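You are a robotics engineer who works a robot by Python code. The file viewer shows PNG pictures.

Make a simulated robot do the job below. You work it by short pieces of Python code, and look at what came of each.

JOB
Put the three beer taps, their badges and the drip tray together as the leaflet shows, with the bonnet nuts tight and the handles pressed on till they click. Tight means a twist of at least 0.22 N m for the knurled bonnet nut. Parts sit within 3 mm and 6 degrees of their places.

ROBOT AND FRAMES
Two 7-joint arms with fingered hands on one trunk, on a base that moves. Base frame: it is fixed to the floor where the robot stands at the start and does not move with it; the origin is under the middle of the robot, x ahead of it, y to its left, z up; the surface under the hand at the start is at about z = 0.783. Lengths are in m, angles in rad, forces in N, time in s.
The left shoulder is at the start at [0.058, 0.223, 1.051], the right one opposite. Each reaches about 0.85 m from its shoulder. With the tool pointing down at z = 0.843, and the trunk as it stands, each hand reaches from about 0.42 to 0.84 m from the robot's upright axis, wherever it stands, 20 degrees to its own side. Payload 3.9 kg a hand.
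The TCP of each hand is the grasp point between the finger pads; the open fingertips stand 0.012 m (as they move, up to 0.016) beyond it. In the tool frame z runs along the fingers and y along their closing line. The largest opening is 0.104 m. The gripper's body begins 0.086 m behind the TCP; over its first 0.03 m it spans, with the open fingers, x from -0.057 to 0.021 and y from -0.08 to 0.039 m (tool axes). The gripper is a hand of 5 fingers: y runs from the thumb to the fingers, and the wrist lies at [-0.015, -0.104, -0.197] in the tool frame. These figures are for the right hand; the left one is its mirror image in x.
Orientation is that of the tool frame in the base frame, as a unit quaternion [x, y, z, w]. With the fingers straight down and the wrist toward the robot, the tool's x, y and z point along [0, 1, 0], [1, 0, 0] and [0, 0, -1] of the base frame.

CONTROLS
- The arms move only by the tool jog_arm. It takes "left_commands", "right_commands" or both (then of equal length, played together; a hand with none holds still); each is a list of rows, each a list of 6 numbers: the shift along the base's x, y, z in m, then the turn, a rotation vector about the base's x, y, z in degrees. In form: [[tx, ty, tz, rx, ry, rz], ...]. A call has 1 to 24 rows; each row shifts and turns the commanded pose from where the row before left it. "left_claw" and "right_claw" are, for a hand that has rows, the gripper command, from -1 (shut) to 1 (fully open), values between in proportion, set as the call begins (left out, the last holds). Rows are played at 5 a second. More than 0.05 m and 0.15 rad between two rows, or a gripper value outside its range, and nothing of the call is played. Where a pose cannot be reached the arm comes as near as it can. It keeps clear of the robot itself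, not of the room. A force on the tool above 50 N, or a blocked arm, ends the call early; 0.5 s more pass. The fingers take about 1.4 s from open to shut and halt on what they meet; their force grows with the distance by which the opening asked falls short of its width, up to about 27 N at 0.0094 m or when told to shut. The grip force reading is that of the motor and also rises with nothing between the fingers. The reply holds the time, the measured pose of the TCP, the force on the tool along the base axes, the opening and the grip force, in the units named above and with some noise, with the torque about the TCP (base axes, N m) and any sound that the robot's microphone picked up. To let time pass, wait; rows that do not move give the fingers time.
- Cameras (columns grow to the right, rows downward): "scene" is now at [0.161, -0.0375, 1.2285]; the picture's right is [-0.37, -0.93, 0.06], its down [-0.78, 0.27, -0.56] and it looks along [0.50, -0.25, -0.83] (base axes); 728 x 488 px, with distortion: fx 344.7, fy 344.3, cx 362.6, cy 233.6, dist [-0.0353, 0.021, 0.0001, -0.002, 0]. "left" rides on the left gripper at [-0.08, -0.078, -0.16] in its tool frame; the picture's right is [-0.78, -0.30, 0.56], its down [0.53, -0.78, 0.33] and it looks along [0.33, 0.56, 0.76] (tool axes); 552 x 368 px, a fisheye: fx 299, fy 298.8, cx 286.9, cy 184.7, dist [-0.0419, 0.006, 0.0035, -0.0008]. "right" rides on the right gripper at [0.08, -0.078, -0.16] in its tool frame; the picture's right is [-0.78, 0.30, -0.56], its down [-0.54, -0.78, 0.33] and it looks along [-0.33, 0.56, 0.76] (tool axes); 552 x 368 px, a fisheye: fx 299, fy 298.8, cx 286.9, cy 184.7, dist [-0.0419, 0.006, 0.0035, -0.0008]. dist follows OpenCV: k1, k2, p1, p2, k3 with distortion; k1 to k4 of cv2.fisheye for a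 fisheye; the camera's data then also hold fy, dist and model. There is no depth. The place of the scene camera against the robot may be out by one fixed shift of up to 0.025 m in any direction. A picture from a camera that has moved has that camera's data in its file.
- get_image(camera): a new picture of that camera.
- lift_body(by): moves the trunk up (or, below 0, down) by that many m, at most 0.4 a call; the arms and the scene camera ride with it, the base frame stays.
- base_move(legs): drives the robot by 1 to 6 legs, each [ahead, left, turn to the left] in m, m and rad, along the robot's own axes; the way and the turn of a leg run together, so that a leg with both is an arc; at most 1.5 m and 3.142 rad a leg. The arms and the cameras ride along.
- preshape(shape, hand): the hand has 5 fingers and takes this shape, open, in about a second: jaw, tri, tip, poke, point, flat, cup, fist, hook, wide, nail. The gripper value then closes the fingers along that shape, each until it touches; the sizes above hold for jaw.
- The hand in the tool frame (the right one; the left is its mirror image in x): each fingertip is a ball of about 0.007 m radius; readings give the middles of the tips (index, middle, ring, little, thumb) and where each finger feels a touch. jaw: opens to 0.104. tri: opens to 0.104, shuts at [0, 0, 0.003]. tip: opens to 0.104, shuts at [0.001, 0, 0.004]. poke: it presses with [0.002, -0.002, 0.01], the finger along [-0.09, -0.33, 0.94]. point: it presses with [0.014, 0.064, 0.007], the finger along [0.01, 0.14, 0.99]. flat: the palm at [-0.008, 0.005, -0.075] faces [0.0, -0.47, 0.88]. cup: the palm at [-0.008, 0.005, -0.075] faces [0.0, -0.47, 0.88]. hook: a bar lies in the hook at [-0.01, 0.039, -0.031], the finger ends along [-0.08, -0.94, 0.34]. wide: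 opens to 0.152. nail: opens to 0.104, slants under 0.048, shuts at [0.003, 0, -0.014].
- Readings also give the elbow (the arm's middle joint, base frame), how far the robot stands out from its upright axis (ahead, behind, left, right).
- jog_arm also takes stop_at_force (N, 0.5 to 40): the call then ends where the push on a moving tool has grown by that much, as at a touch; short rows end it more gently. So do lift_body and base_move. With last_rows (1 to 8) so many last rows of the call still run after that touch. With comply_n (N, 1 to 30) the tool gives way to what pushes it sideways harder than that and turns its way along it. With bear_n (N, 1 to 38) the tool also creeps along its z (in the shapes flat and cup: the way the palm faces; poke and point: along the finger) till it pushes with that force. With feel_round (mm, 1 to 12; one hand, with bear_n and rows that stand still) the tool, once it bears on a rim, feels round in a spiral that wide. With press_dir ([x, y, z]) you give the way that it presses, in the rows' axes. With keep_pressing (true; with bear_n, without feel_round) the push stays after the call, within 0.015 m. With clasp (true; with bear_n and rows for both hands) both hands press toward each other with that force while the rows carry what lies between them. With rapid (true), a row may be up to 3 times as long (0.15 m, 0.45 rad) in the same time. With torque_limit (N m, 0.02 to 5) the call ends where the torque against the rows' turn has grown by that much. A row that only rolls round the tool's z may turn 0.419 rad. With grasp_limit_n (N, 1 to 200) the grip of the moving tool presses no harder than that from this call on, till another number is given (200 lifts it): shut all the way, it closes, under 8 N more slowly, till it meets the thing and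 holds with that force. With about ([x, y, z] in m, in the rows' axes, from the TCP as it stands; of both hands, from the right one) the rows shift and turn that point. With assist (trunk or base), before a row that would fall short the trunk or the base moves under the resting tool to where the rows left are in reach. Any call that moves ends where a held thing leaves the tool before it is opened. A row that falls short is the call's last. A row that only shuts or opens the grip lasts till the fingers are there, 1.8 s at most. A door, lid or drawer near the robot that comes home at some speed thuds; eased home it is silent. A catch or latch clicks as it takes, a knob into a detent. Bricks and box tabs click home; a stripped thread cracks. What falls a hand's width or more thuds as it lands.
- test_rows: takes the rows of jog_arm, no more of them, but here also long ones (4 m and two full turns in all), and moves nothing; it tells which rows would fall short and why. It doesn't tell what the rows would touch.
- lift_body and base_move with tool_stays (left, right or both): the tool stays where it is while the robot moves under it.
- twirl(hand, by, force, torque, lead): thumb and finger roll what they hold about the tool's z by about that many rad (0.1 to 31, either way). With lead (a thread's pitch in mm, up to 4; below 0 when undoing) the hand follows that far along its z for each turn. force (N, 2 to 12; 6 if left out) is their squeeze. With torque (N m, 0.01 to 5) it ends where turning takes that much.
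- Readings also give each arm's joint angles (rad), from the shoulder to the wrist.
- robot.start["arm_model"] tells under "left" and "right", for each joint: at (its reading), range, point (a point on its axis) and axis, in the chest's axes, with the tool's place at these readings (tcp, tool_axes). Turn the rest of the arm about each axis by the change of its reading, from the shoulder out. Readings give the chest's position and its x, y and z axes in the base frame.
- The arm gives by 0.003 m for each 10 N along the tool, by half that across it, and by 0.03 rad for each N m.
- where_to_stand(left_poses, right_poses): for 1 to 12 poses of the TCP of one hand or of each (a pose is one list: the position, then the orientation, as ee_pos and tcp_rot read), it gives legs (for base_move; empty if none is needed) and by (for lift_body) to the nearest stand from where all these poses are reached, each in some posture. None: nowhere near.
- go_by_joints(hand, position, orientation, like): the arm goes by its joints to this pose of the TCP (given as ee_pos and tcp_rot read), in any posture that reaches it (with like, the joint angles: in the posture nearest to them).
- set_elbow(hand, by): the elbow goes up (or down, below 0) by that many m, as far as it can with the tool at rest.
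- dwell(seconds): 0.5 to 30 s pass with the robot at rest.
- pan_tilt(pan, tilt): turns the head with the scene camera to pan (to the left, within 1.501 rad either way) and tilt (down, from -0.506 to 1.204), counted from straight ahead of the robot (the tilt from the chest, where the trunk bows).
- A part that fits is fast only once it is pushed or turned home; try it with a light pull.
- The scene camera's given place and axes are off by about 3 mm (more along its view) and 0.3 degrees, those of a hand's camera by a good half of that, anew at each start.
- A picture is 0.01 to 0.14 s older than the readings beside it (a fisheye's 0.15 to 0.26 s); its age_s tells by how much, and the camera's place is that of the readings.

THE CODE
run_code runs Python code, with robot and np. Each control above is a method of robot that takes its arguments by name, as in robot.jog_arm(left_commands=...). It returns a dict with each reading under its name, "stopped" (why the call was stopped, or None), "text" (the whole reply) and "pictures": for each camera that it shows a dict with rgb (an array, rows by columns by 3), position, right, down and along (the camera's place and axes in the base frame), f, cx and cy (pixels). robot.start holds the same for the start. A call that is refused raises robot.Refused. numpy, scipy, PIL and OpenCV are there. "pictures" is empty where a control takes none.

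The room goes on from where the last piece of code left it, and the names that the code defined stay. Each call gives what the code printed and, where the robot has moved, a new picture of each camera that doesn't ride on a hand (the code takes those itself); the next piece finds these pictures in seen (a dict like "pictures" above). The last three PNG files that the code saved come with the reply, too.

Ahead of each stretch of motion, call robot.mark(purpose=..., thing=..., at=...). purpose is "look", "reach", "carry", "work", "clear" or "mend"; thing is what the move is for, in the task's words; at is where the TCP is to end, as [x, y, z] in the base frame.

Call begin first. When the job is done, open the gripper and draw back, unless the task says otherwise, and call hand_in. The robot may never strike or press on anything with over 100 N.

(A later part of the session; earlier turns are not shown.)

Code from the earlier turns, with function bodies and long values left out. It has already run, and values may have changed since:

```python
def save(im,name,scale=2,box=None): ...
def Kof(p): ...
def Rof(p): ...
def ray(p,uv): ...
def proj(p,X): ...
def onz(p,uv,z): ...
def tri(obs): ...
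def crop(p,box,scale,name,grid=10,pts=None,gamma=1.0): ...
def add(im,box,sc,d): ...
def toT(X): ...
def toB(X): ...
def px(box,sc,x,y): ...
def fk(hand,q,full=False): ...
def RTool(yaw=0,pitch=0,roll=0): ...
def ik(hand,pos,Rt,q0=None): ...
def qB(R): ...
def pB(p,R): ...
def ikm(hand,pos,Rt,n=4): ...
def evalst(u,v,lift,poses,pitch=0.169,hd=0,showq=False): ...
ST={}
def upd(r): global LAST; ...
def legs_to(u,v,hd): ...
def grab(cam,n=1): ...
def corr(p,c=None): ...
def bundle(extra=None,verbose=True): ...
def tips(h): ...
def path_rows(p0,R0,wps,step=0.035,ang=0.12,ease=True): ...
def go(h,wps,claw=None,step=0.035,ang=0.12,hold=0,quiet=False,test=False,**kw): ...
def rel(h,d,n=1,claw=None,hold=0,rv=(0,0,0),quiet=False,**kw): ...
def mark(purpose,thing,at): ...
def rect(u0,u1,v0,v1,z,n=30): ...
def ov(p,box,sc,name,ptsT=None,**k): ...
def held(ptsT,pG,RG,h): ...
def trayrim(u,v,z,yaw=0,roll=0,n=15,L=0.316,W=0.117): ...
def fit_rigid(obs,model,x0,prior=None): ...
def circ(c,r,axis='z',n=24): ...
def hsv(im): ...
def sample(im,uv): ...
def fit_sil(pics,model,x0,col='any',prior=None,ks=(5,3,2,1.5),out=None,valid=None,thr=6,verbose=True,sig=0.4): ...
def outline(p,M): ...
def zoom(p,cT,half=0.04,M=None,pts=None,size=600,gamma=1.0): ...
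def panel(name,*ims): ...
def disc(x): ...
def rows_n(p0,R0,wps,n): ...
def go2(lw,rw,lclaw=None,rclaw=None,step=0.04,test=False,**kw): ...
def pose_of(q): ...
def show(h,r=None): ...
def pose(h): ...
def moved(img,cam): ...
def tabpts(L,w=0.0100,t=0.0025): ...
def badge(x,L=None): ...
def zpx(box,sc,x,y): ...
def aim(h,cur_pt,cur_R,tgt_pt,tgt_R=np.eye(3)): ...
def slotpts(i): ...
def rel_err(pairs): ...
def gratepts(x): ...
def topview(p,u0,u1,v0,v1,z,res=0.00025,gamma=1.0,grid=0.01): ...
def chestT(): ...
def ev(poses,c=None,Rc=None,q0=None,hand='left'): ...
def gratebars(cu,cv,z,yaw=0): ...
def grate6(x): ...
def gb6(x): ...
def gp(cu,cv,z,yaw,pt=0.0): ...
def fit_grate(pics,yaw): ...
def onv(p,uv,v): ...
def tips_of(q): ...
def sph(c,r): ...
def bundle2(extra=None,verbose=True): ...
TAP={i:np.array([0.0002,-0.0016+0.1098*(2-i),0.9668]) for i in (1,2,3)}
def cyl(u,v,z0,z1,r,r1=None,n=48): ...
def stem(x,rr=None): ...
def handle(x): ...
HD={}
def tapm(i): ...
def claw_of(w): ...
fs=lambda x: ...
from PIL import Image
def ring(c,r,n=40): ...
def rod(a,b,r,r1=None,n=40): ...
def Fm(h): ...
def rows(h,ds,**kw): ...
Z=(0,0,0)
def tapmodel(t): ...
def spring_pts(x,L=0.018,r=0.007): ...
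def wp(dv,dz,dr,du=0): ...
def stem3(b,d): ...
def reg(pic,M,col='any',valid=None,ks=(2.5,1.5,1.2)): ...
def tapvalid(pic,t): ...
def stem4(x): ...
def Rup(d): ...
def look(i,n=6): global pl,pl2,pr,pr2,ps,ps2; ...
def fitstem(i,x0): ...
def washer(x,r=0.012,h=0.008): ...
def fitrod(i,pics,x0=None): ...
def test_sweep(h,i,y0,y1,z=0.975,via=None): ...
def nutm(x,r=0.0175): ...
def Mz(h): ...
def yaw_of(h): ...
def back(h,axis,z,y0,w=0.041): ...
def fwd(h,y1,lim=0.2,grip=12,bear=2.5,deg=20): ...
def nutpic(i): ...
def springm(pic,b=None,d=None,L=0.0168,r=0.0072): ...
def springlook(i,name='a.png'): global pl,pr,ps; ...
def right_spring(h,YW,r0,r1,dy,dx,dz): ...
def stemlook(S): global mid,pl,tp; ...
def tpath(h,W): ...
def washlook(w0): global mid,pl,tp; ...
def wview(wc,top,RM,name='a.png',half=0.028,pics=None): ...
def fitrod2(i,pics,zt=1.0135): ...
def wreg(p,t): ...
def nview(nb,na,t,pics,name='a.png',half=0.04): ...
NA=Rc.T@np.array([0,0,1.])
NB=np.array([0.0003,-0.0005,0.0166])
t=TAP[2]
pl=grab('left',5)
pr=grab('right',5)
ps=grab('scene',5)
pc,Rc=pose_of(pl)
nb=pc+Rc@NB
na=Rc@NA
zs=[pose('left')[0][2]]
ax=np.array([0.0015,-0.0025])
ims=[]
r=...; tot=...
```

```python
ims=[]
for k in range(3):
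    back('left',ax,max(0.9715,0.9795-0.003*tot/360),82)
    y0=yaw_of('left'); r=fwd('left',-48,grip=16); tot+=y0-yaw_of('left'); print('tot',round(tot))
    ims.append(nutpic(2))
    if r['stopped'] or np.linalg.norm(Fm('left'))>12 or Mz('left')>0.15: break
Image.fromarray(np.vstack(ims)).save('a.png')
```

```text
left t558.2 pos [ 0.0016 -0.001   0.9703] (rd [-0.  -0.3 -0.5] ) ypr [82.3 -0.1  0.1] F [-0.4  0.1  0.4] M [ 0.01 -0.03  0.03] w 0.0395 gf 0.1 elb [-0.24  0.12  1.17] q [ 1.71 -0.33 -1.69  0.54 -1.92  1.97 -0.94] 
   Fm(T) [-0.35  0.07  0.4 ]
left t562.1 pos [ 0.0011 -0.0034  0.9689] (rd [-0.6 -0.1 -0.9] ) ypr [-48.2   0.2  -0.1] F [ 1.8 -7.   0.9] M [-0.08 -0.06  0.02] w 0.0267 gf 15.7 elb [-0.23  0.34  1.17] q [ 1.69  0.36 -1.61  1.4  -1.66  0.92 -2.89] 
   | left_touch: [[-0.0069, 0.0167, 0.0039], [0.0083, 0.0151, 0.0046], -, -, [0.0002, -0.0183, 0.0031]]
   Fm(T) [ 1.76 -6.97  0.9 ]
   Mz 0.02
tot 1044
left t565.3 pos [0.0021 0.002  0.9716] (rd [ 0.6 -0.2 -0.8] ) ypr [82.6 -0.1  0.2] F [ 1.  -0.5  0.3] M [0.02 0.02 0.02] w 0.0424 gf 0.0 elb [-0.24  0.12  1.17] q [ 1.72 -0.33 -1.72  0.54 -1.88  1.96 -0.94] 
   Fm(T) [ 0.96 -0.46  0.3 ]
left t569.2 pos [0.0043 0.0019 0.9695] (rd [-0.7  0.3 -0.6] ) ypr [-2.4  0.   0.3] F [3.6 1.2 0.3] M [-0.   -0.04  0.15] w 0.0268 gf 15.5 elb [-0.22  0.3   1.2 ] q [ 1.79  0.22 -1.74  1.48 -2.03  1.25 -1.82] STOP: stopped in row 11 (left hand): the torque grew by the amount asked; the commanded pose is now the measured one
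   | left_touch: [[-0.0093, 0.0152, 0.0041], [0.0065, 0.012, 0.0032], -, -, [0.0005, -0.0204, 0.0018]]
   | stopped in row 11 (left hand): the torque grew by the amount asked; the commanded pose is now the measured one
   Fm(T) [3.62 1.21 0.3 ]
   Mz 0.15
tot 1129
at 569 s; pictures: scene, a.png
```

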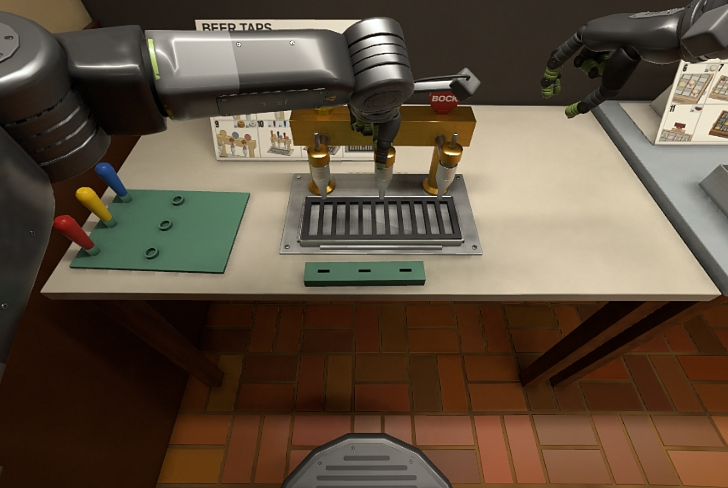

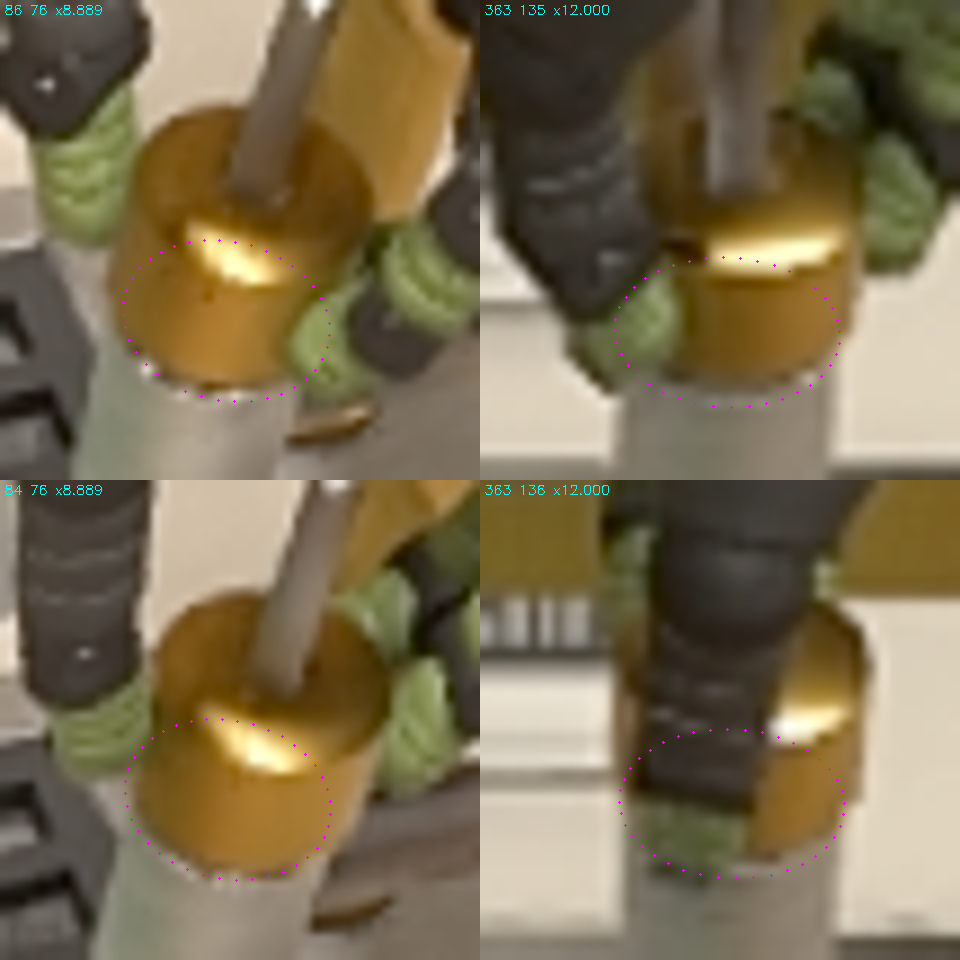

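```python
r=rows('left',[Z]*3+[(0,0,0,0,0,-3)]*11,claw=-1,grasp_limit_n=24,torque_limit=0.14); print('Mz',Mz('left'), ST['left_torque'])
```

```text
left t571.7 pos [0.0055 0.0041 0.9685] (rd [-0.8  0.3 -0.3] ) ypr [-15.2   0.2   0.4] F [ 4.   4.2 -0.5] M [-0.04 -0.01  0.07] w 0.0234 gf 24.5 elb [-0.23  0.32  1.19] q [ 1.78  0.29 -1.72  1.5  -1.99  1.12 -2.06] STOP: stopped in row 8 (left hand): the torque grew by the amount asked; the commanded pose is now the measured one
   | left_touch: [[-0.0093, 0.0154, 0.0043], [0.0054, 0.0089, 0.004], -, -, [0.0002, -0.0178, 0.0022]]
   | stopped in row 8 (left hand): the torque grew by the amount asked; the commanded pose is now the measured one
   Fm(T) [ 3.98  4.18 -0.5 ]
Mz 0.07 [-0.04, 0.01, 0.07]
at 572 s; pictures: scene
```

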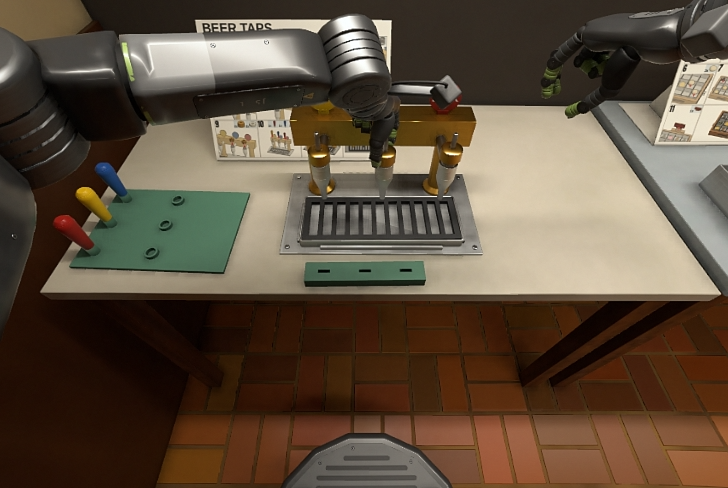

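```python
pl=grab('left',5); pr=grab('right',5); ps=grab('scene',5)
print(tips_of(pl).round(4), ST['robot x, y, heading'])
nb=np.array([0.0002,-0.0016,0.9555])
panel('a.png',*[zoom(p,nb+[0,0,0.012],0.04,size=620,gamma=0.7,M=nutm([*nb,0,0])) for p in (pl,pr,ps)])
```

```text
[[ 0.0222 -0.0099  0.9646]
 [ 0.0204  0.0086  0.9657]
 [ 0.008   0.0284  1.0339]
 [ 0.0106  0.0403  1.0387]
 [-0.0146  0.0135  0.967 ]] [-0.1, -0.0675, -0.396]
at 572 s; pictures: a.png
```

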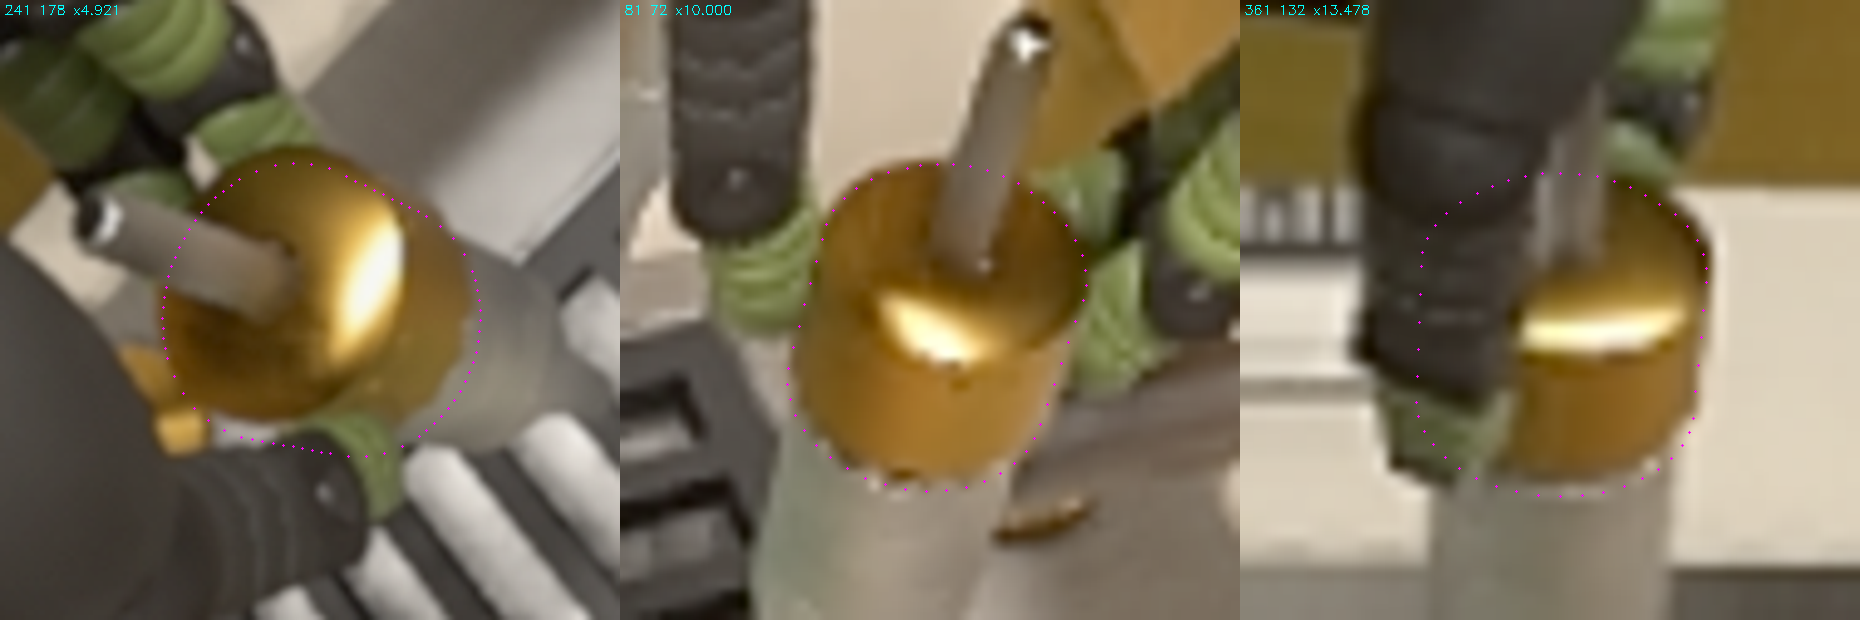

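```python
p,R=pose('left'); d=np.array([0.0006,-0.002,0.9725])-p
r=rows('left',[Z,Z,tuple(d)]+[(0,0,0,0,0,17)]*2+[Z],claw=claw_of(0.042))
pl=grab('left',5); pr=grab('right',5); ps=grab('scene',5)
tp=tips_of(pl); print(tp.round(4), 'mid',(tp[4]+(tp[0]+tp[1])/2)/2)
panel('a.png',*[zoom(p,nb+[0,0,0.012],0.04,size=620,gamma=0.7,M=nutm([*nb,0,0])) for p in (pl,pr,ps)])
```

```text
left t575.5 pos [ 0.0005 -0.003   0.9733] (rd [-0.2 -0.9 -0.6] ) ypr [18.5  0.5  0.2] F [ 0.3  1.1 -0.5] M [-0.01  0.02  0.01] w 0.0425 gf 0.0 elb [-0.22  0.26  1.2 ] q [ 1.81  0.1  -1.75  1.39 -2.02  1.48 -1.49] 
   Fm(T) [ 0.29  1.1  -0.5 ]
[[ 0.0297 -0.0013  0.9701]
 [ 0.0245  0.0155  0.9709]
 [-0.0145  0.0194  1.0295]
 [-0.0188  0.0285  1.0354]
 [-0.027  -0.0115  0.9713]] mid [ 0.     -0.0022  0.9709]
at 576 s; pictures: scene, a.png
```

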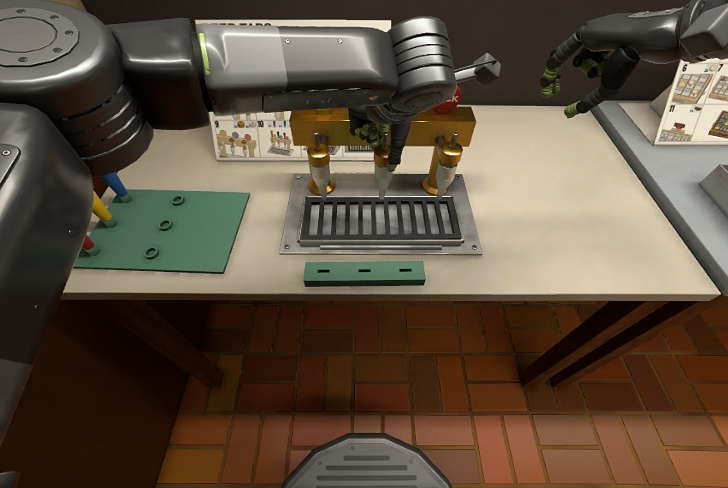

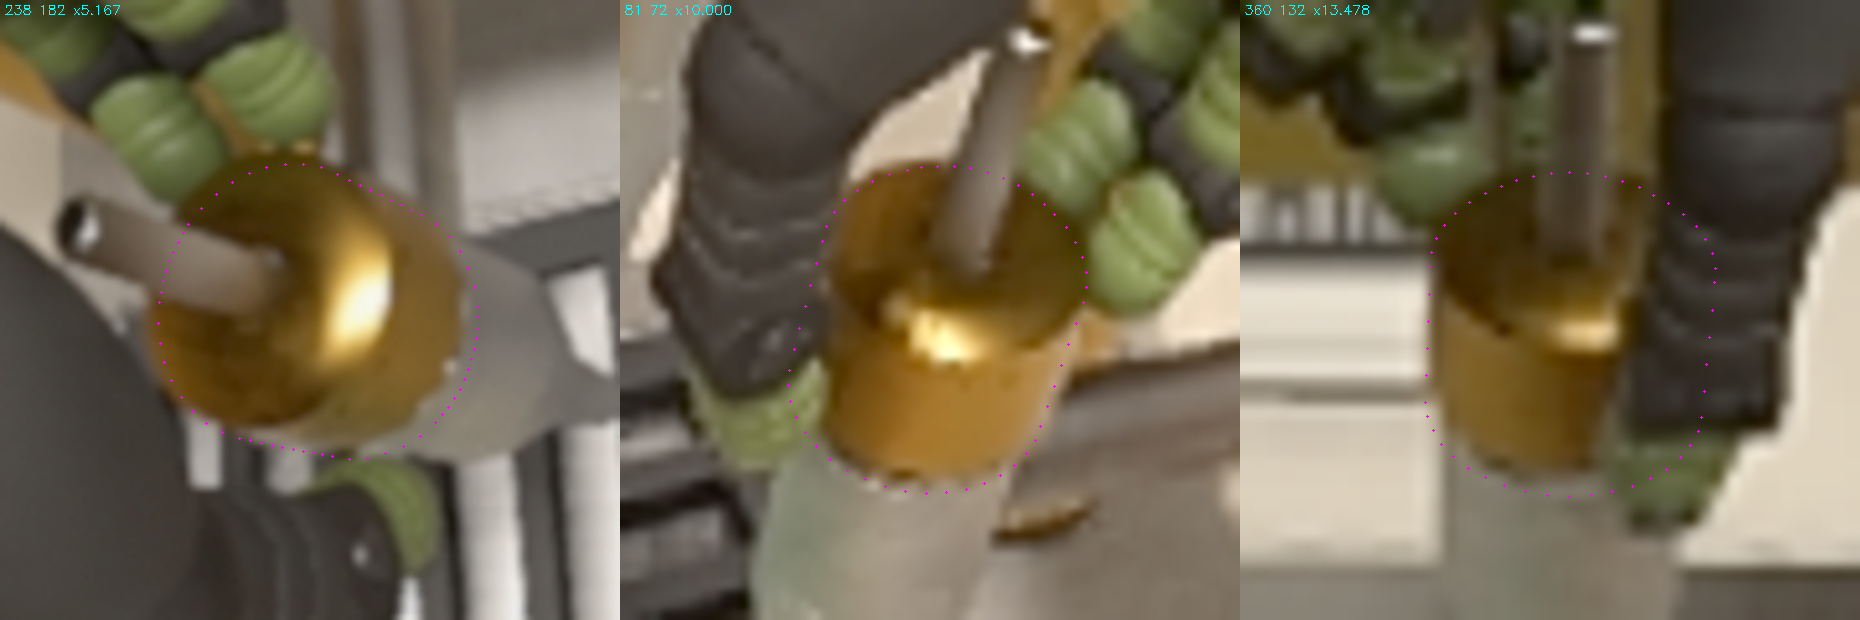

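```python
r=rows('left',[(0.001,0.0008,-0.001)]+[Z]*5,claw=-1,grasp_limit_n=24); m0=Mz('left'); print('Mz0',m0)
y0=yaw_of('left')
r=rows('left',[(0,0,0,0,0,-3)]*14,torque_limit=0.28); print('Mz',Mz('left'),'turned',y0-yaw_of('left'))
```

```text
left t577.2 pos [ 0.001  -0.0025  0.9722] (rd [ 0.1 -0.3 -1. ] ) ypr [18.7  0.4  0.2] F [-0.1 -0.3  0.9] M [-0.02 -0.01  0.04] w 0.0285 gf 16.8 elb [-0.22  0.26  1.2 ] q [ 1.8   0.1  -1.75  1.38 -2.03  1.48 -1.49] 
   | left_mean force: [0.58, 0.45, -0.01]
   | left_touch: [[-0.0076, 0.0161, 0.0043], [0.0067, 0.0168, 0.0032], -, -, [0.0002, -0.0182, 0.0038]]
   Fm(T) [ 0.36  0.64 -0.01]
Mz0 0.04
left t579.6 pos [ 0.0016 -0.0032  0.9715] (rd [-0.1  0.4 -0.1] ) ypr [1.4 0.2 0.5] F [-0.9  0.9  0.2] M [ 0.02 -0.04  0.36] w 0.0267 gf 24.2 elb [-0.22  0.29  1.2 ] q [ 1.8   0.2  -1.74  1.47 -2.04  1.3  -1.74] STOP: stopped in row 7 (left hand): the torque grew by the amount asked; the commanded pose is now the measured one
   | left_touch: [[-0.0068, 0.0162, 0.0042], [0.0079, 0.0167, 0.0027], -, -, [-0.0023, -0.0184, 0.003]]
   | stopped in row 7 (left hand): the torque grew by the amount asked; the commanded pose is now the measured one
   Fm(T) [-0.93  0.91  0.2 ]
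Mz 0.36 turned 17.21389149479474
at 580 s; pictures: scene
```

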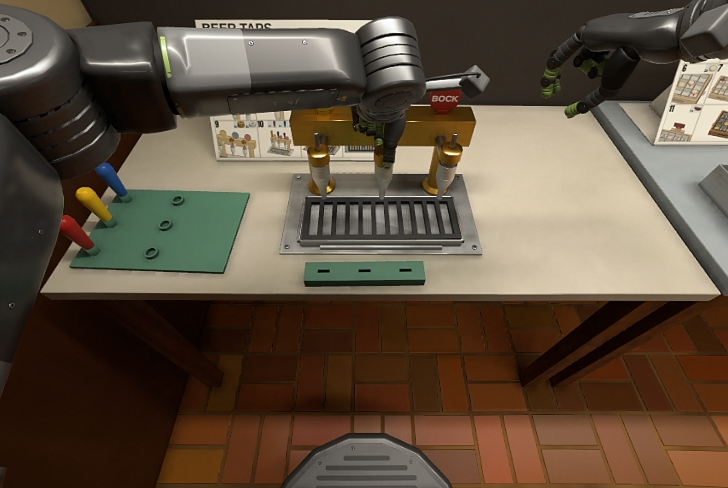

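```python
mark('clear','bonnet nut',[-0.005,0.003,1.05])
r=rows('left',[Z,Z,Z,(0,0,0.015),(0,0,0.03),(-0.006,0.006,0.03)],claw=claw_of(0.047))
print(HD)
hr=np.array([-0.0728,0.5616]); Rh=RTool(30,0,0)
Pg=np.r_[hr,0.872]; Ph=Pg+[-0.004,-0.008,0.055]
W=[(np.array([-0.04,0.10,1.06]),RTool(8)),(np.array([-0.07,0.33,1.02]),RTool(20)),(Ph+[0,-0.04,0.03],RTool(28)),(Ph,Rh)]
tpath('left',W+[(Pg,Rh)])
Image.fromarray(np.vstack([nutpic(2),nutpic(1),nutpic(3)])).save('a.png')
```

```text
left t582.1 pos [-0.0058  0.0042  1.0471] (rd [-1.1  0.2 -0.3] ) ypr [1.  0.2 0.3] F [-0.1  0.2 -0.8] M [ 0.02 -0.02  0.04] w 0.0471 gf 0.0 elb [-0.23  0.3   1.24] q [ 1.92  0.22 -1.66  1.47 -1.92  1.38 -1.83] 
   Fm(T) [-0.08  0.18 -0.8 ]
{'blue': array([0.0657, 0.554 , 0.8099, 0.8912, 0.0089, 0.0152]), 'yellow': array([-0.0041,  0.5569,  0.8104,  0.8912,  0.0095,  0.0152]), 'red': array([-0.0728,  0.5616,  0.8072,  0.8888,  0.0088,  0.0158])}
every row is in reach
left fingertips at the last pose, as now bent (base frame): [[0.599, 0.228, 0.868], [0.597, 0.245, 0.868], [0.558, 0.258, 0.928], [0.555, 0.268, 0.934], [0.537, 0.229, 0.869]]
at 582 s; pictures: scene, a.png
```

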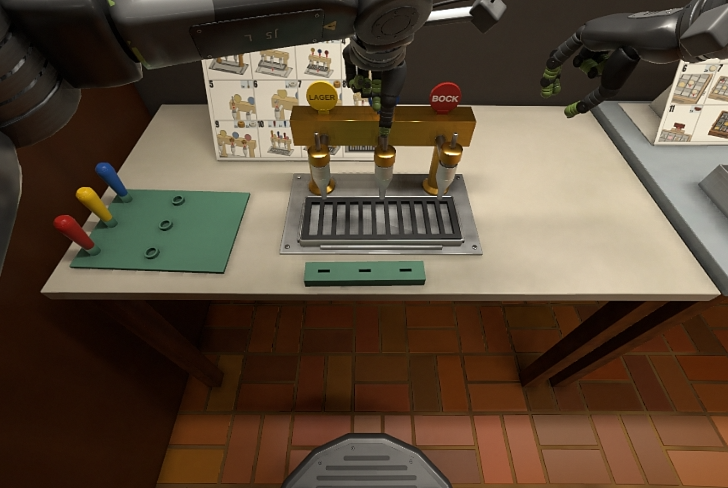

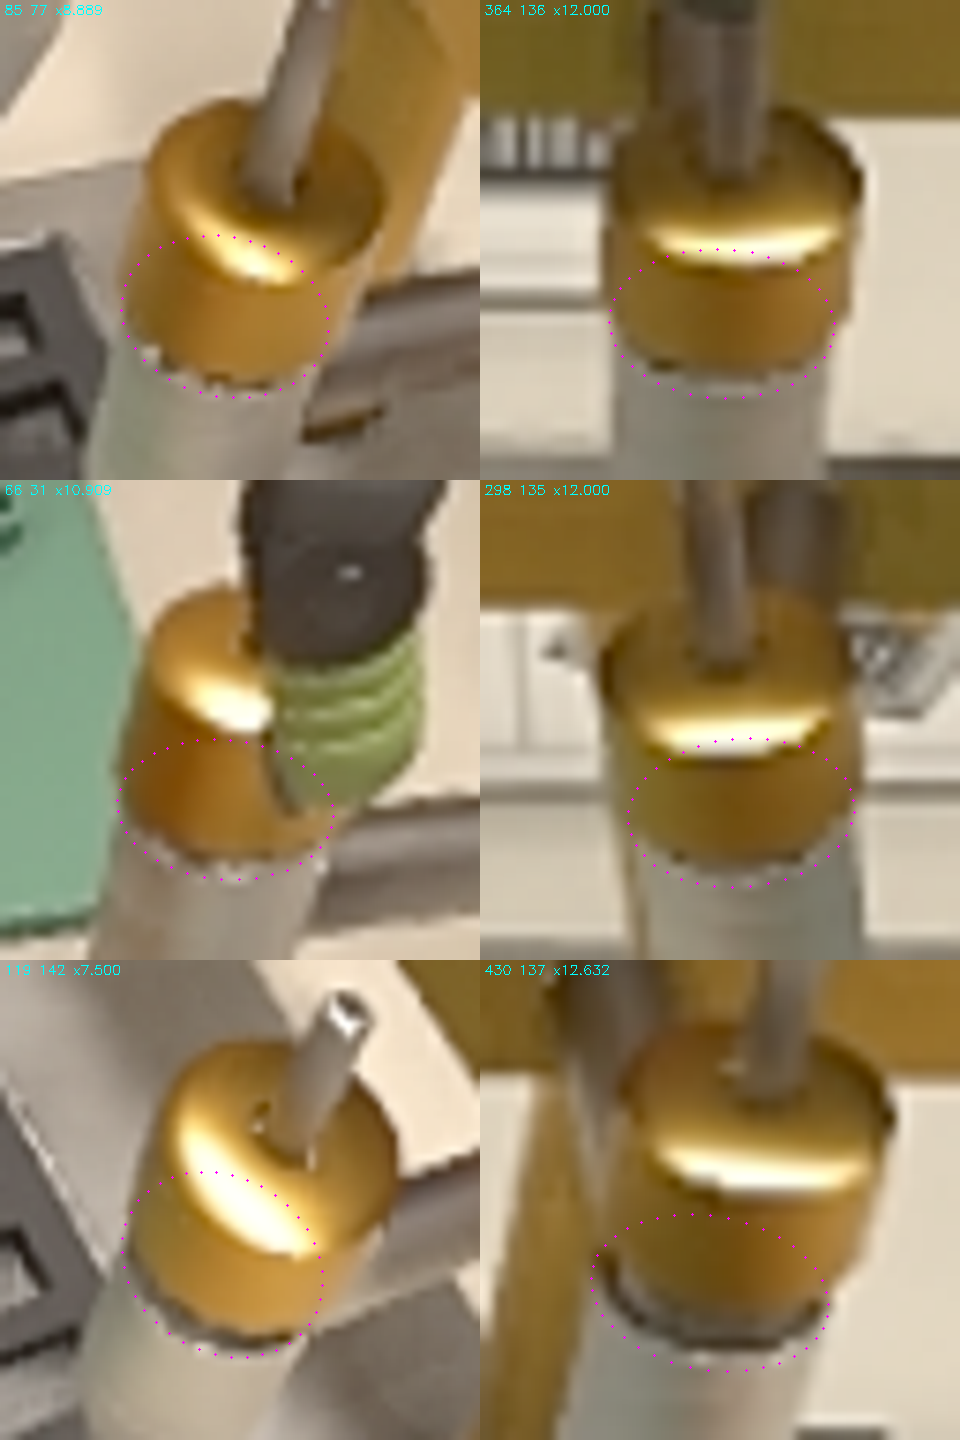

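```python
mark('reach','red handle',Pg)
r=go('left',W,step=0.04,hold=2)
pl=grab('left',5); ps=grab('scene',5)
xh=HD['red'].copy()
panel('a.png',zoom(pl,np.r_[hr,0.85],0.09,size=700,gamma=0.75,M=handle(xh)),zoom(ps,np.r_[hr,0.85],0.1,size=700,gamma=0.7,M=handle(xh)))
test_sweep('right',3,60,-150)
```

```text
left t586.6 pos [-0.0767  0.5524  0.9279] (rd [ 0.1 -0.1 -0.3] ) ypr [29.7 -0.  -0. ] F [ 0.4 -0.5 -0.4] M [ 0.01  0.   -0.03] w 0.0471 gf 0.0 elb [-0.47  0.57  1.16] q [ 1.7   1.4  -1.77  1.65 -2.08  1.01 -2.2 ] 
   | left_mean force: [0.17, 0.0, -0.35]
right 3 row 3 = yaw 60 step -10 -> right hand would fall short: row 2, 3, 4, 5, 23, 24 (row 2: joint 7 at its end (1 is at the shoulder); short by 0.002 m and 0.332 rad; no clear posture reaches the last pose from here; it does with the base 0.1 m ahead and 0.0 to the left; it does with the tool turned by [0.07, -0.524, 0.0] rad about the base axes; with assist the robot looks for a place from which the rows are in reach)
right fingertips at the last pose, as now bent (base frame): [[0.355, -0.426, 0.971], [0.353, -0.409, 0.971], [0.378, -0.389, 1.031], [0.377, -0.377, 1.037], [0.395, -0.412, 0.972]]
at 587 s; pictures: scene, a.png
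```

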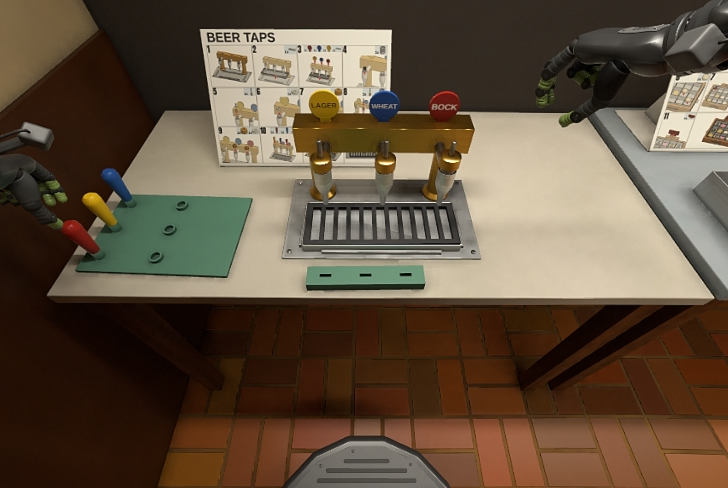

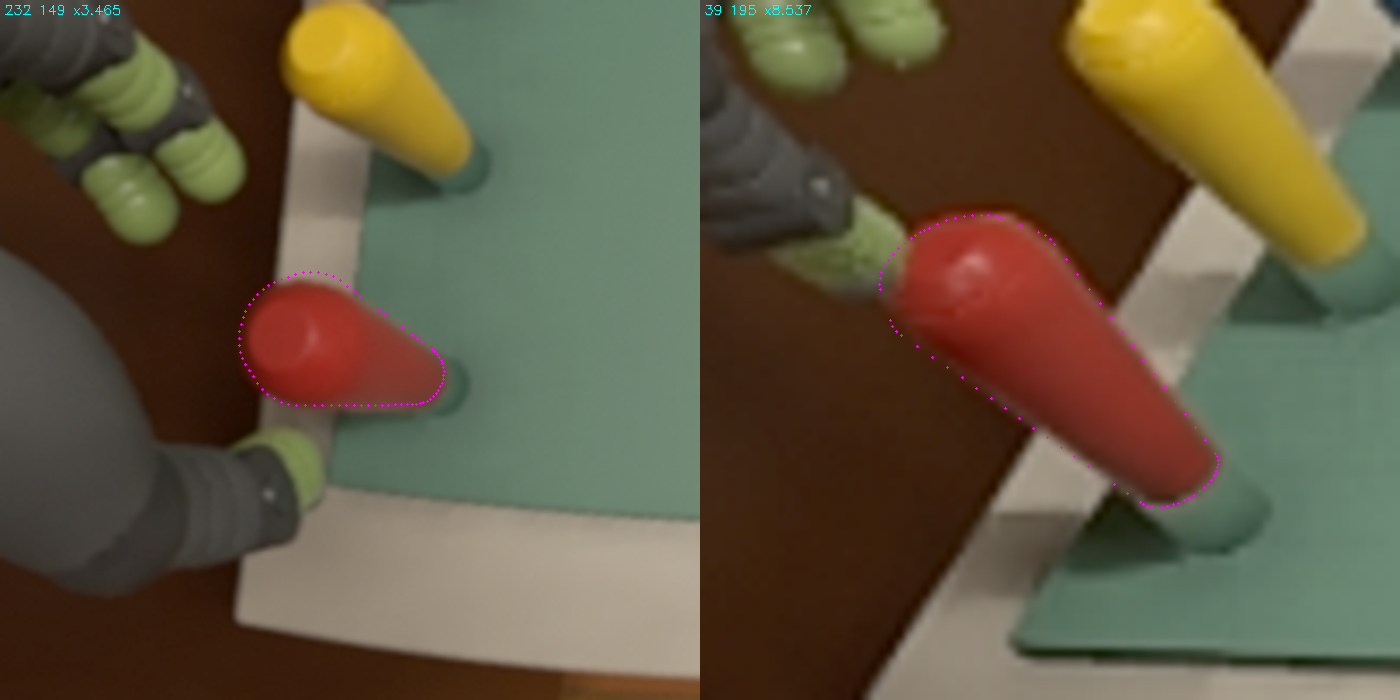

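```python
t=TAP[3]; Rk=RTool(31)
Pg=np.r_[t[:2],0.9795]
mark('reach','bonnet nut',Pg)
W=[(np.array([-0.008,-0.15,1.062]),RTool(30,5)),(Pg+[0,-0.002,0.058],Rk),(Pg+[0,0,0.028],Rk)]
tpath('right',W+[(Pg,Rk)])
r=go('right',W,claw=claw_of(0.047),step=0.025,hold=2)
pr=grab('right',5); ps=grab('scene',5); tp=tips_of(pr); print(tp.round(4),'mid',(tp[4]+(tp[0]+tp[1])/2)/2)
nb=np.r_[t[:2],0.9635]
panel('a.png',*[zoom(p,nb+[0,0,0.02],0.05,size=650,gamma=0.7,M=nutm([*nb,0,0])+[rod(t,t+[0,0,0.0467],0.004)]) for p in (pr,ps)])
```

```text
every row is in reach
right fingertips at the last pose, as now bent (base frame): [[0.392, -0.403, 0.975], [0.395, -0.42, 0.975], [0.37, -0.441, 1.035], [0.371, -0.453, 1.041], [0.353, -0.418, 0.976]]
right t589.4 pos [ 0.0013 -0.1127  1.008 ] (rd [0.1 0.2 0.1] ) ypr [31.1 -0.  -0.1] F [ 0.3 -0.3 -0.3] M [-0.02 -0.03  0.02] w 0.0473 gf 0.1 elb [-0.28 -0.4   1.17] q [ 1.68  0.72 -1.5   1.61 -1.76  1.06 -2.74] 
   | right_mean force: [0.04, 0.16, -0.07]
[[ 0.0237 -0.0891  1.0035]
 [ 0.0319 -0.1041  1.0041]
 [ 0.0078 -0.1378  1.0639]
 [ 0.013  -0.1489  1.0693]
 [-0.0252 -0.1296  1.0045]] mid [ 0.0013 -0.1131  1.0041]
at 589 s; pictures: scene, a.png
```

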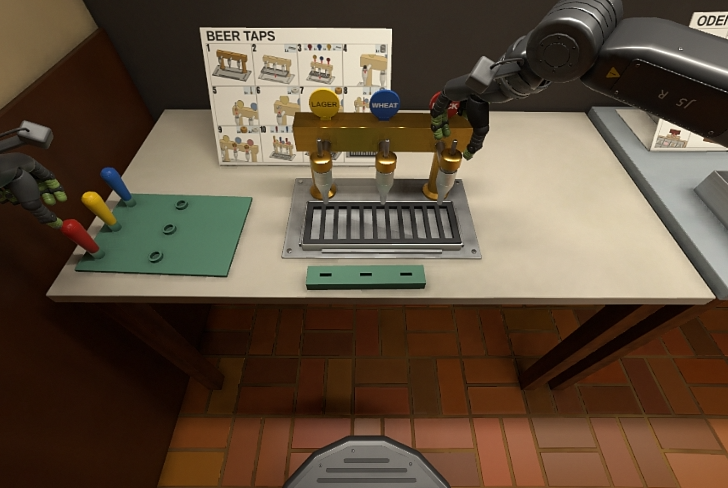

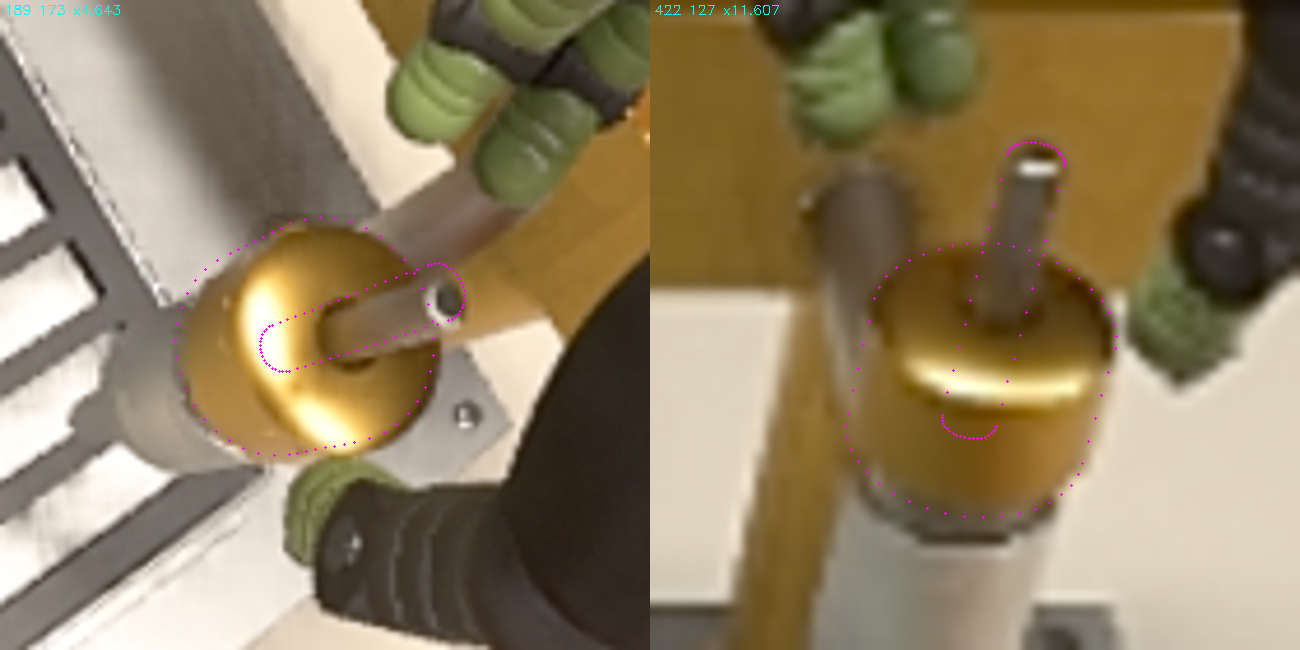

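```python
r=rows('right',[(-0.0016,0.0008,-0.008),(0,0,-0.008),(0,0,-0.007),(0,0,-0.005)],stop_at_force=3)
assert not r['stopped']
ax3=pose('right')[0][:2]; print(ax3)
mark('work','bonnet nut',[0,-0.112,0.97])
y0=yaw_of('right'); r=fwd('right',-127,bear=3); tot=y0-yaw_of('right'); print('tot',tot)
def nutpic3():
    t=TAP[3]; pr=grab('right',4); ps=grab('scene',4); m=ring(t-[0,0,0.0135],0.016)
    return np.hstack([zoom(pr,t,0.04,size=520,gamma=0.7,pts=m),zoom(ps,t,0.04,size=520,gamma=0.7,pts=m)])
Image.fromarray(nutpic3()).save('a.png')
```

```text
right t590.9 pos [-0.0001 -0.1122  0.978 ] (rd [-0.4  0.1 -0.7] ) ypr [31.2  0.  -0. ] F [ 0.3 -0.1 -0.2] M [0.01 0.01 0.04] w 0.0473 gf 0.0 elb [-0.29 -0.4   1.16] q [ 1.63  0.73 -1.52  1.63 -1.81  1.02 -2.72] 
   Fm(T) [ 0.26 -0.11 -0.2 ]
[-0.0001 -0.1122]
right t595.3 pos [ 0.0002 -0.1126  0.9776] (rd [ 1.4  0.6 -0. ] ) ypr [-126.9    0.2   -0.3] F [-0.7  1.4  0.6] M [0.04 0.04 0.02] w 0.0298 gf 8.1 elb [-0.22 -0.15  1.2 ] q [ 1.79 -0.11 -2.2   0.48 -1.2   2.03 -0.48] 
   | right_touch: [[0.0076, 0.0176, 0.0037], [-0.006, 0.0169, 0.0039], -, -, [0.0007, -0.0181, 0.0034]]
   Fm(T) [-0.72  1.43  0.6 ]
   Mz 0.02
tot 158.04782418126476
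at 595 s; pictures: scene, a.png
```

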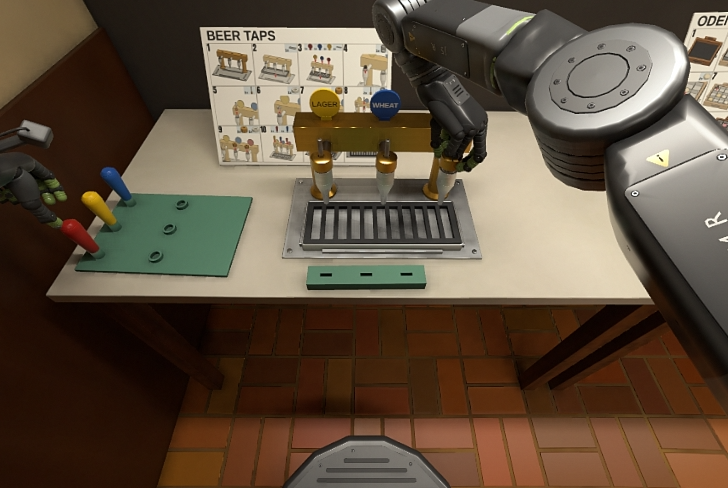

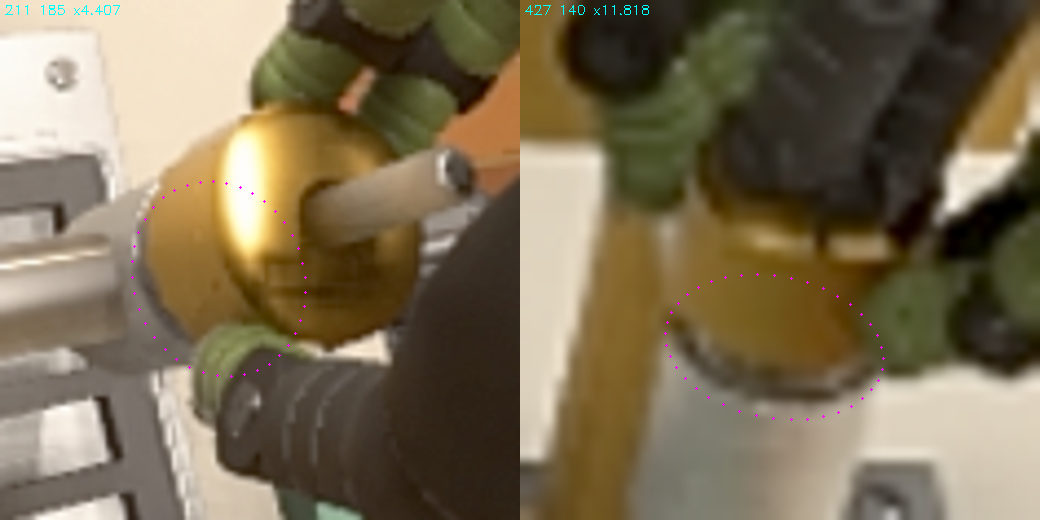

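```python
ax3=np.array([0.0,-0.1123]); ims=[]
for k in range(4):
    back('right',ax3,0.9792-0.003*tot/360,31)
    y0=yaw_of('right'); r=fwd('right',-127,grip=13); tot+=y0-yaw_of('right'); print('tot',round(tot))
    if k in (1,3) or r['stopped']: ims.append(nutpic3())
    if r['stopped'] or np.linalg.norm(Fm('right'))>10: break
Image.fromarray(np.vstack(ims)).save('a.png')
```

```text
right t599.2 pos [ 0.0006 -0.112   0.9775] (rd [ 1.4 -0.4  0. ] ) ypr [30.8  0.2 -0.1] F [0.2 0.2 0.9] M [-0.03  0.02  0.  ] w 0.0402 gf 0.1 elb [-0.29 -0.39  1.24] q [ 1.96  0.68 -2.02  1.63 -1.61  0.73 -2.65] 
   Fm(T) [0.24 0.21 0.9 ]
right t603.4 pos [-0.0006 -0.1125  0.9745] (rd [ 0.3  0.7 -0.9] ) ypr [-127.2    0.1    0.1] F [ 3.8 -0.9  2.9] M [ 0.03 -0.01  0.04] w 0.0271 gf 13.1 elb [-0.22 -0.16  1.2 ] q [ 1.78 -0.09 -2.14  0.5  -1.25  2.03 -0.46] 
   | right_touch: [[0.0082, 0.0155, 0.0047], [-0.0082, 0.0156, 0.0044], -, -, [-0.001, -0.0177, 0.0027]]
   Fm(T) [ 3.84 -0.87  2.9 ]
   Mz 0.04
tot 316
right t606.9 pos [ 0.0005 -0.1117  0.9775] (rd [1.1 0.2 0.3] ) ypr [31.3  0.3 -0.3] F [-1.2  0.5 -0.1] M [0.   0.04 0.  ] w 0.0405 gf 0.2 elb [-0.29 -0.39  1.24] q [ 1.97  0.67 -2.03  1.63 -1.6   0.73 -2.66] 
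   Fm(T) [-1.18  0.48 -0.1 ]
right t611.2 pos [ 0.0006 -0.1124  0.9745] (rd [0.1 0.5 0.2] ) ypr [-127.5    0.2    0.4] F [-0.9 -1.5  2.3] M [ 0.02 -0.    0.06] w 0.0287 gf 13.4 elb [-0.22 -0.15  1.2 ] q [ 1.78 -0.11 -2.18  0.47 -1.22  2.03 -0.47] 
   | right_touch: [[0.007, 0.0159, 0.0035], [-0.0072, 0.0164, 0.0043], -, -, [0.0013, -0.018, 0.0027]]
   Fm(T) [-0.9  -1.47  2.3 ]
   Mz 0.06
tot 475
right t614.5 pos [ 0.0007 -0.1106  0.9749] (rd [-0.5 -0.3 -0.1] ) ypr [31.7  0.  -0.2] F [-0.4  0.5  0.4] M [ 0.    0.02 -0.03] w 0.0411 gf 0.0 elb [-0.29 -0.39  1.25] q [ 1.96  0.67 -2.03  1.62 -1.6   0.72 -2.67] 
   Fm(T) [-0.42  0.47  0.4 ]
right t619.0 pos [ 0.0005 -0.1134  0.9724] (rd [ 0.4 -0.2 -0.1] ) ypr [-127.7    0.1    0.1] F [ 4.7 -1.1  2.4] M [-0.01 -0.01  0.06] w 0.0294 gf 13.2 elb [-0.22 -0.15  1.2 ] q [ 1.77 -0.11 -2.19  0.46 -1.22  2.03 -0.47] 
   | right_touch: [[0.0062, 0.016, 0.0044], [-0.0072, 0.0167, 0.0038], -, -, [0.0014, -0.0183, 0.0028]]
   Fm(T) [ 4.68 -1.06  2.4 ]
   Mz 0.06
tot 634
right t622.3 pos [ 0.     -0.1111  0.973 ] (rd [ 0.2 -0.2  0.1] ) ypr [31.5  0.3 -0.3] F [ 1.1  0.  -0.2] M [-0.    0.01  0.03] w 0.0409 gf 0.1 elb [-0.29 -0.39  1.24] q [ 1.97  0.67 -2.04  1.63 -1.6   0.71 -2.66] 
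   Fm(T) [ 1.08  0.02 -0.2 ]
right t626.8 pos [ 0.0008 -0.1124  0.9703] (rd [ 0.9  0.4 -0.7] ) ypr [-127.4    0.3    0.1] F [-1.3 -4.7  1.8] M [-0.04  0.01  0.06] w 0.0279 gf 13.0 elb [-0.22 -0.15  1.19] q [ 1.77 -0.12 -2.18  0.45 -1.23  2.03 -0.48] 
   | right_touch: [[0.0072, 0.0165, 0.0044], [-0.0066, 0.0175, 0.0044], -, -, [0.0008, -0.0178, 0.0032]]
   Fm(T) [-1.28 -4.67  1.8 ]
   Mz 0.06
tot 793
at 627 s; pictures: scene, a.png
```

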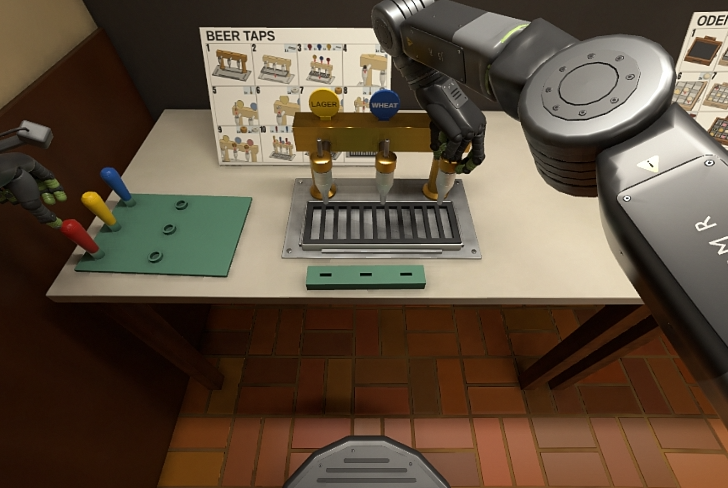

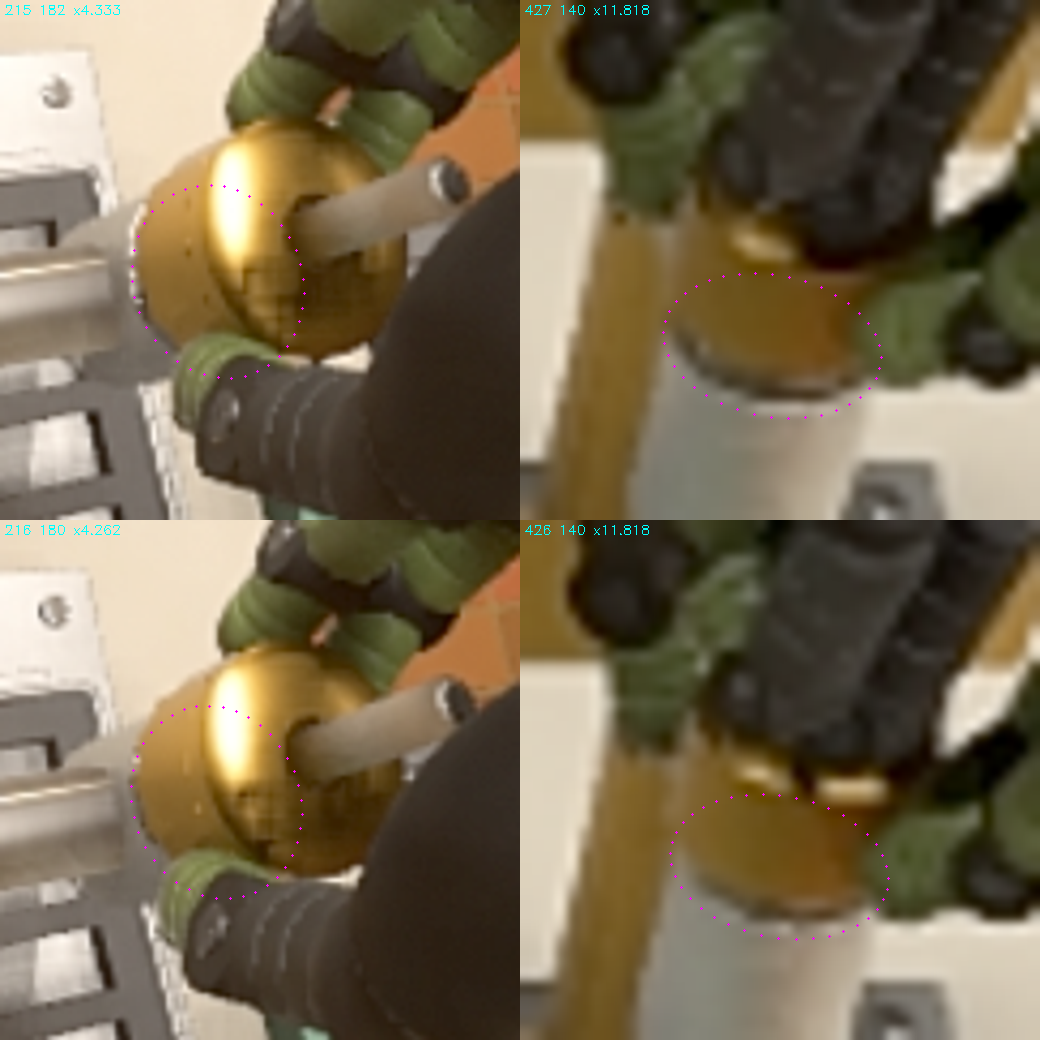

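```python
ims=[]
for k in range(2):
    back('right',ax3,max(0.9732,0.980-0.003*tot/360),31)
    y0=yaw_of('right'); r=fwd('right',-127,grip=15,lim=0.16); tot+=y0-yaw_of('right'); print('tot',round(tot))
    ims.append(nutpic3())
    if r['stopped'] or np.linalg.norm(Fm('right'))>10 or Mz('right')>0.14: break
Image.fromarray(np.vstack(ims)).save('a.png')
```

```text
right t630.1 pos [ 0.0005 -0.1108  0.974 ] (rd [ 0.7 -0.5  0. ] ) ypr [31.7  0.1 -0.1] F [0.4 0.2 0.1] M [-0.02 -0.01 -0.01] w 0.0406 gf 0.1 elb [-0.29 -0.39  1.24] q [ 1.96  0.67 -2.03  1.62 -1.6   0.72 -2.67] 
   Fm(T) [0.37 0.16 0.1 ]
right t634.0 pos [ 0.0001 -0.1129  0.9721] (rd [0.7 0.6 0.4] ) ypr [-127.7    0.2    0.2] F [-0.5 -2.6  0. ] M [-0.01  0.03  0.06] w 0.0264 gf 15.1 elb [-0.22 -0.15  1.2 ] q [ 1.76 -0.12 -2.18  0.45 -1.23  2.03 -0.48] 
   | right_touch: [[0.0088, 0.0162, 0.0043], [-0.0069, 0.0177, 0.0039], -, -, [-0.0008, -0.0181, 0.003]]
   Fm(T) [-0.52 -2.61  0.  ]
   Mz 0.06
tot 953
right t637.4 pos [ 0.0013 -0.1107  0.9735] (rd [0.3 0.2 0.6] ) ypr [31.3 -0.1 -0.2] F [0.5 1.4 0.1] M [0.01 0.04 0.  ] w 0.0406 gf 0.0 elb [-0.29 -0.39  1.24] q [ 1.96  0.66 -2.04  1.62 -1.6   0.72 -2.66] 
   Fm(T) [0.49 1.4  0.1 ]
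right t642.0 pos [ 0.0004 -0.1141  0.9719] (rd [0.5 0.6 0.1] ) ypr [-126.3    0.4   -0.2] F [-0.7 -3.   1.1] M [-0.07  0.03  0.15] w 0.0272 gf 15.4 elb [-0.22 -0.15  1.2 ] q [ 1.76 -0.1  -2.16  0.47 -1.26  2.03 -0.49] STOP: stopped in row 13 (right hand): the torque grew by the amount asked; the commanded pose is now the measured one
   | right_touch: [[0.0077, 0.0162, 0.0039], [-0.0059, 0.018, 0.0041], -, -, [-0.0001, -0.0188, 0.0023]]
   | stopped in row 13 (right hand): the torque grew by the amount asked; the commanded pose is now the measured one
   Fm(T) [-0.68 -3.    1.1 ]
   Mz 0.15
tot 1110
at 642 s; pictures: scene, a.png
```

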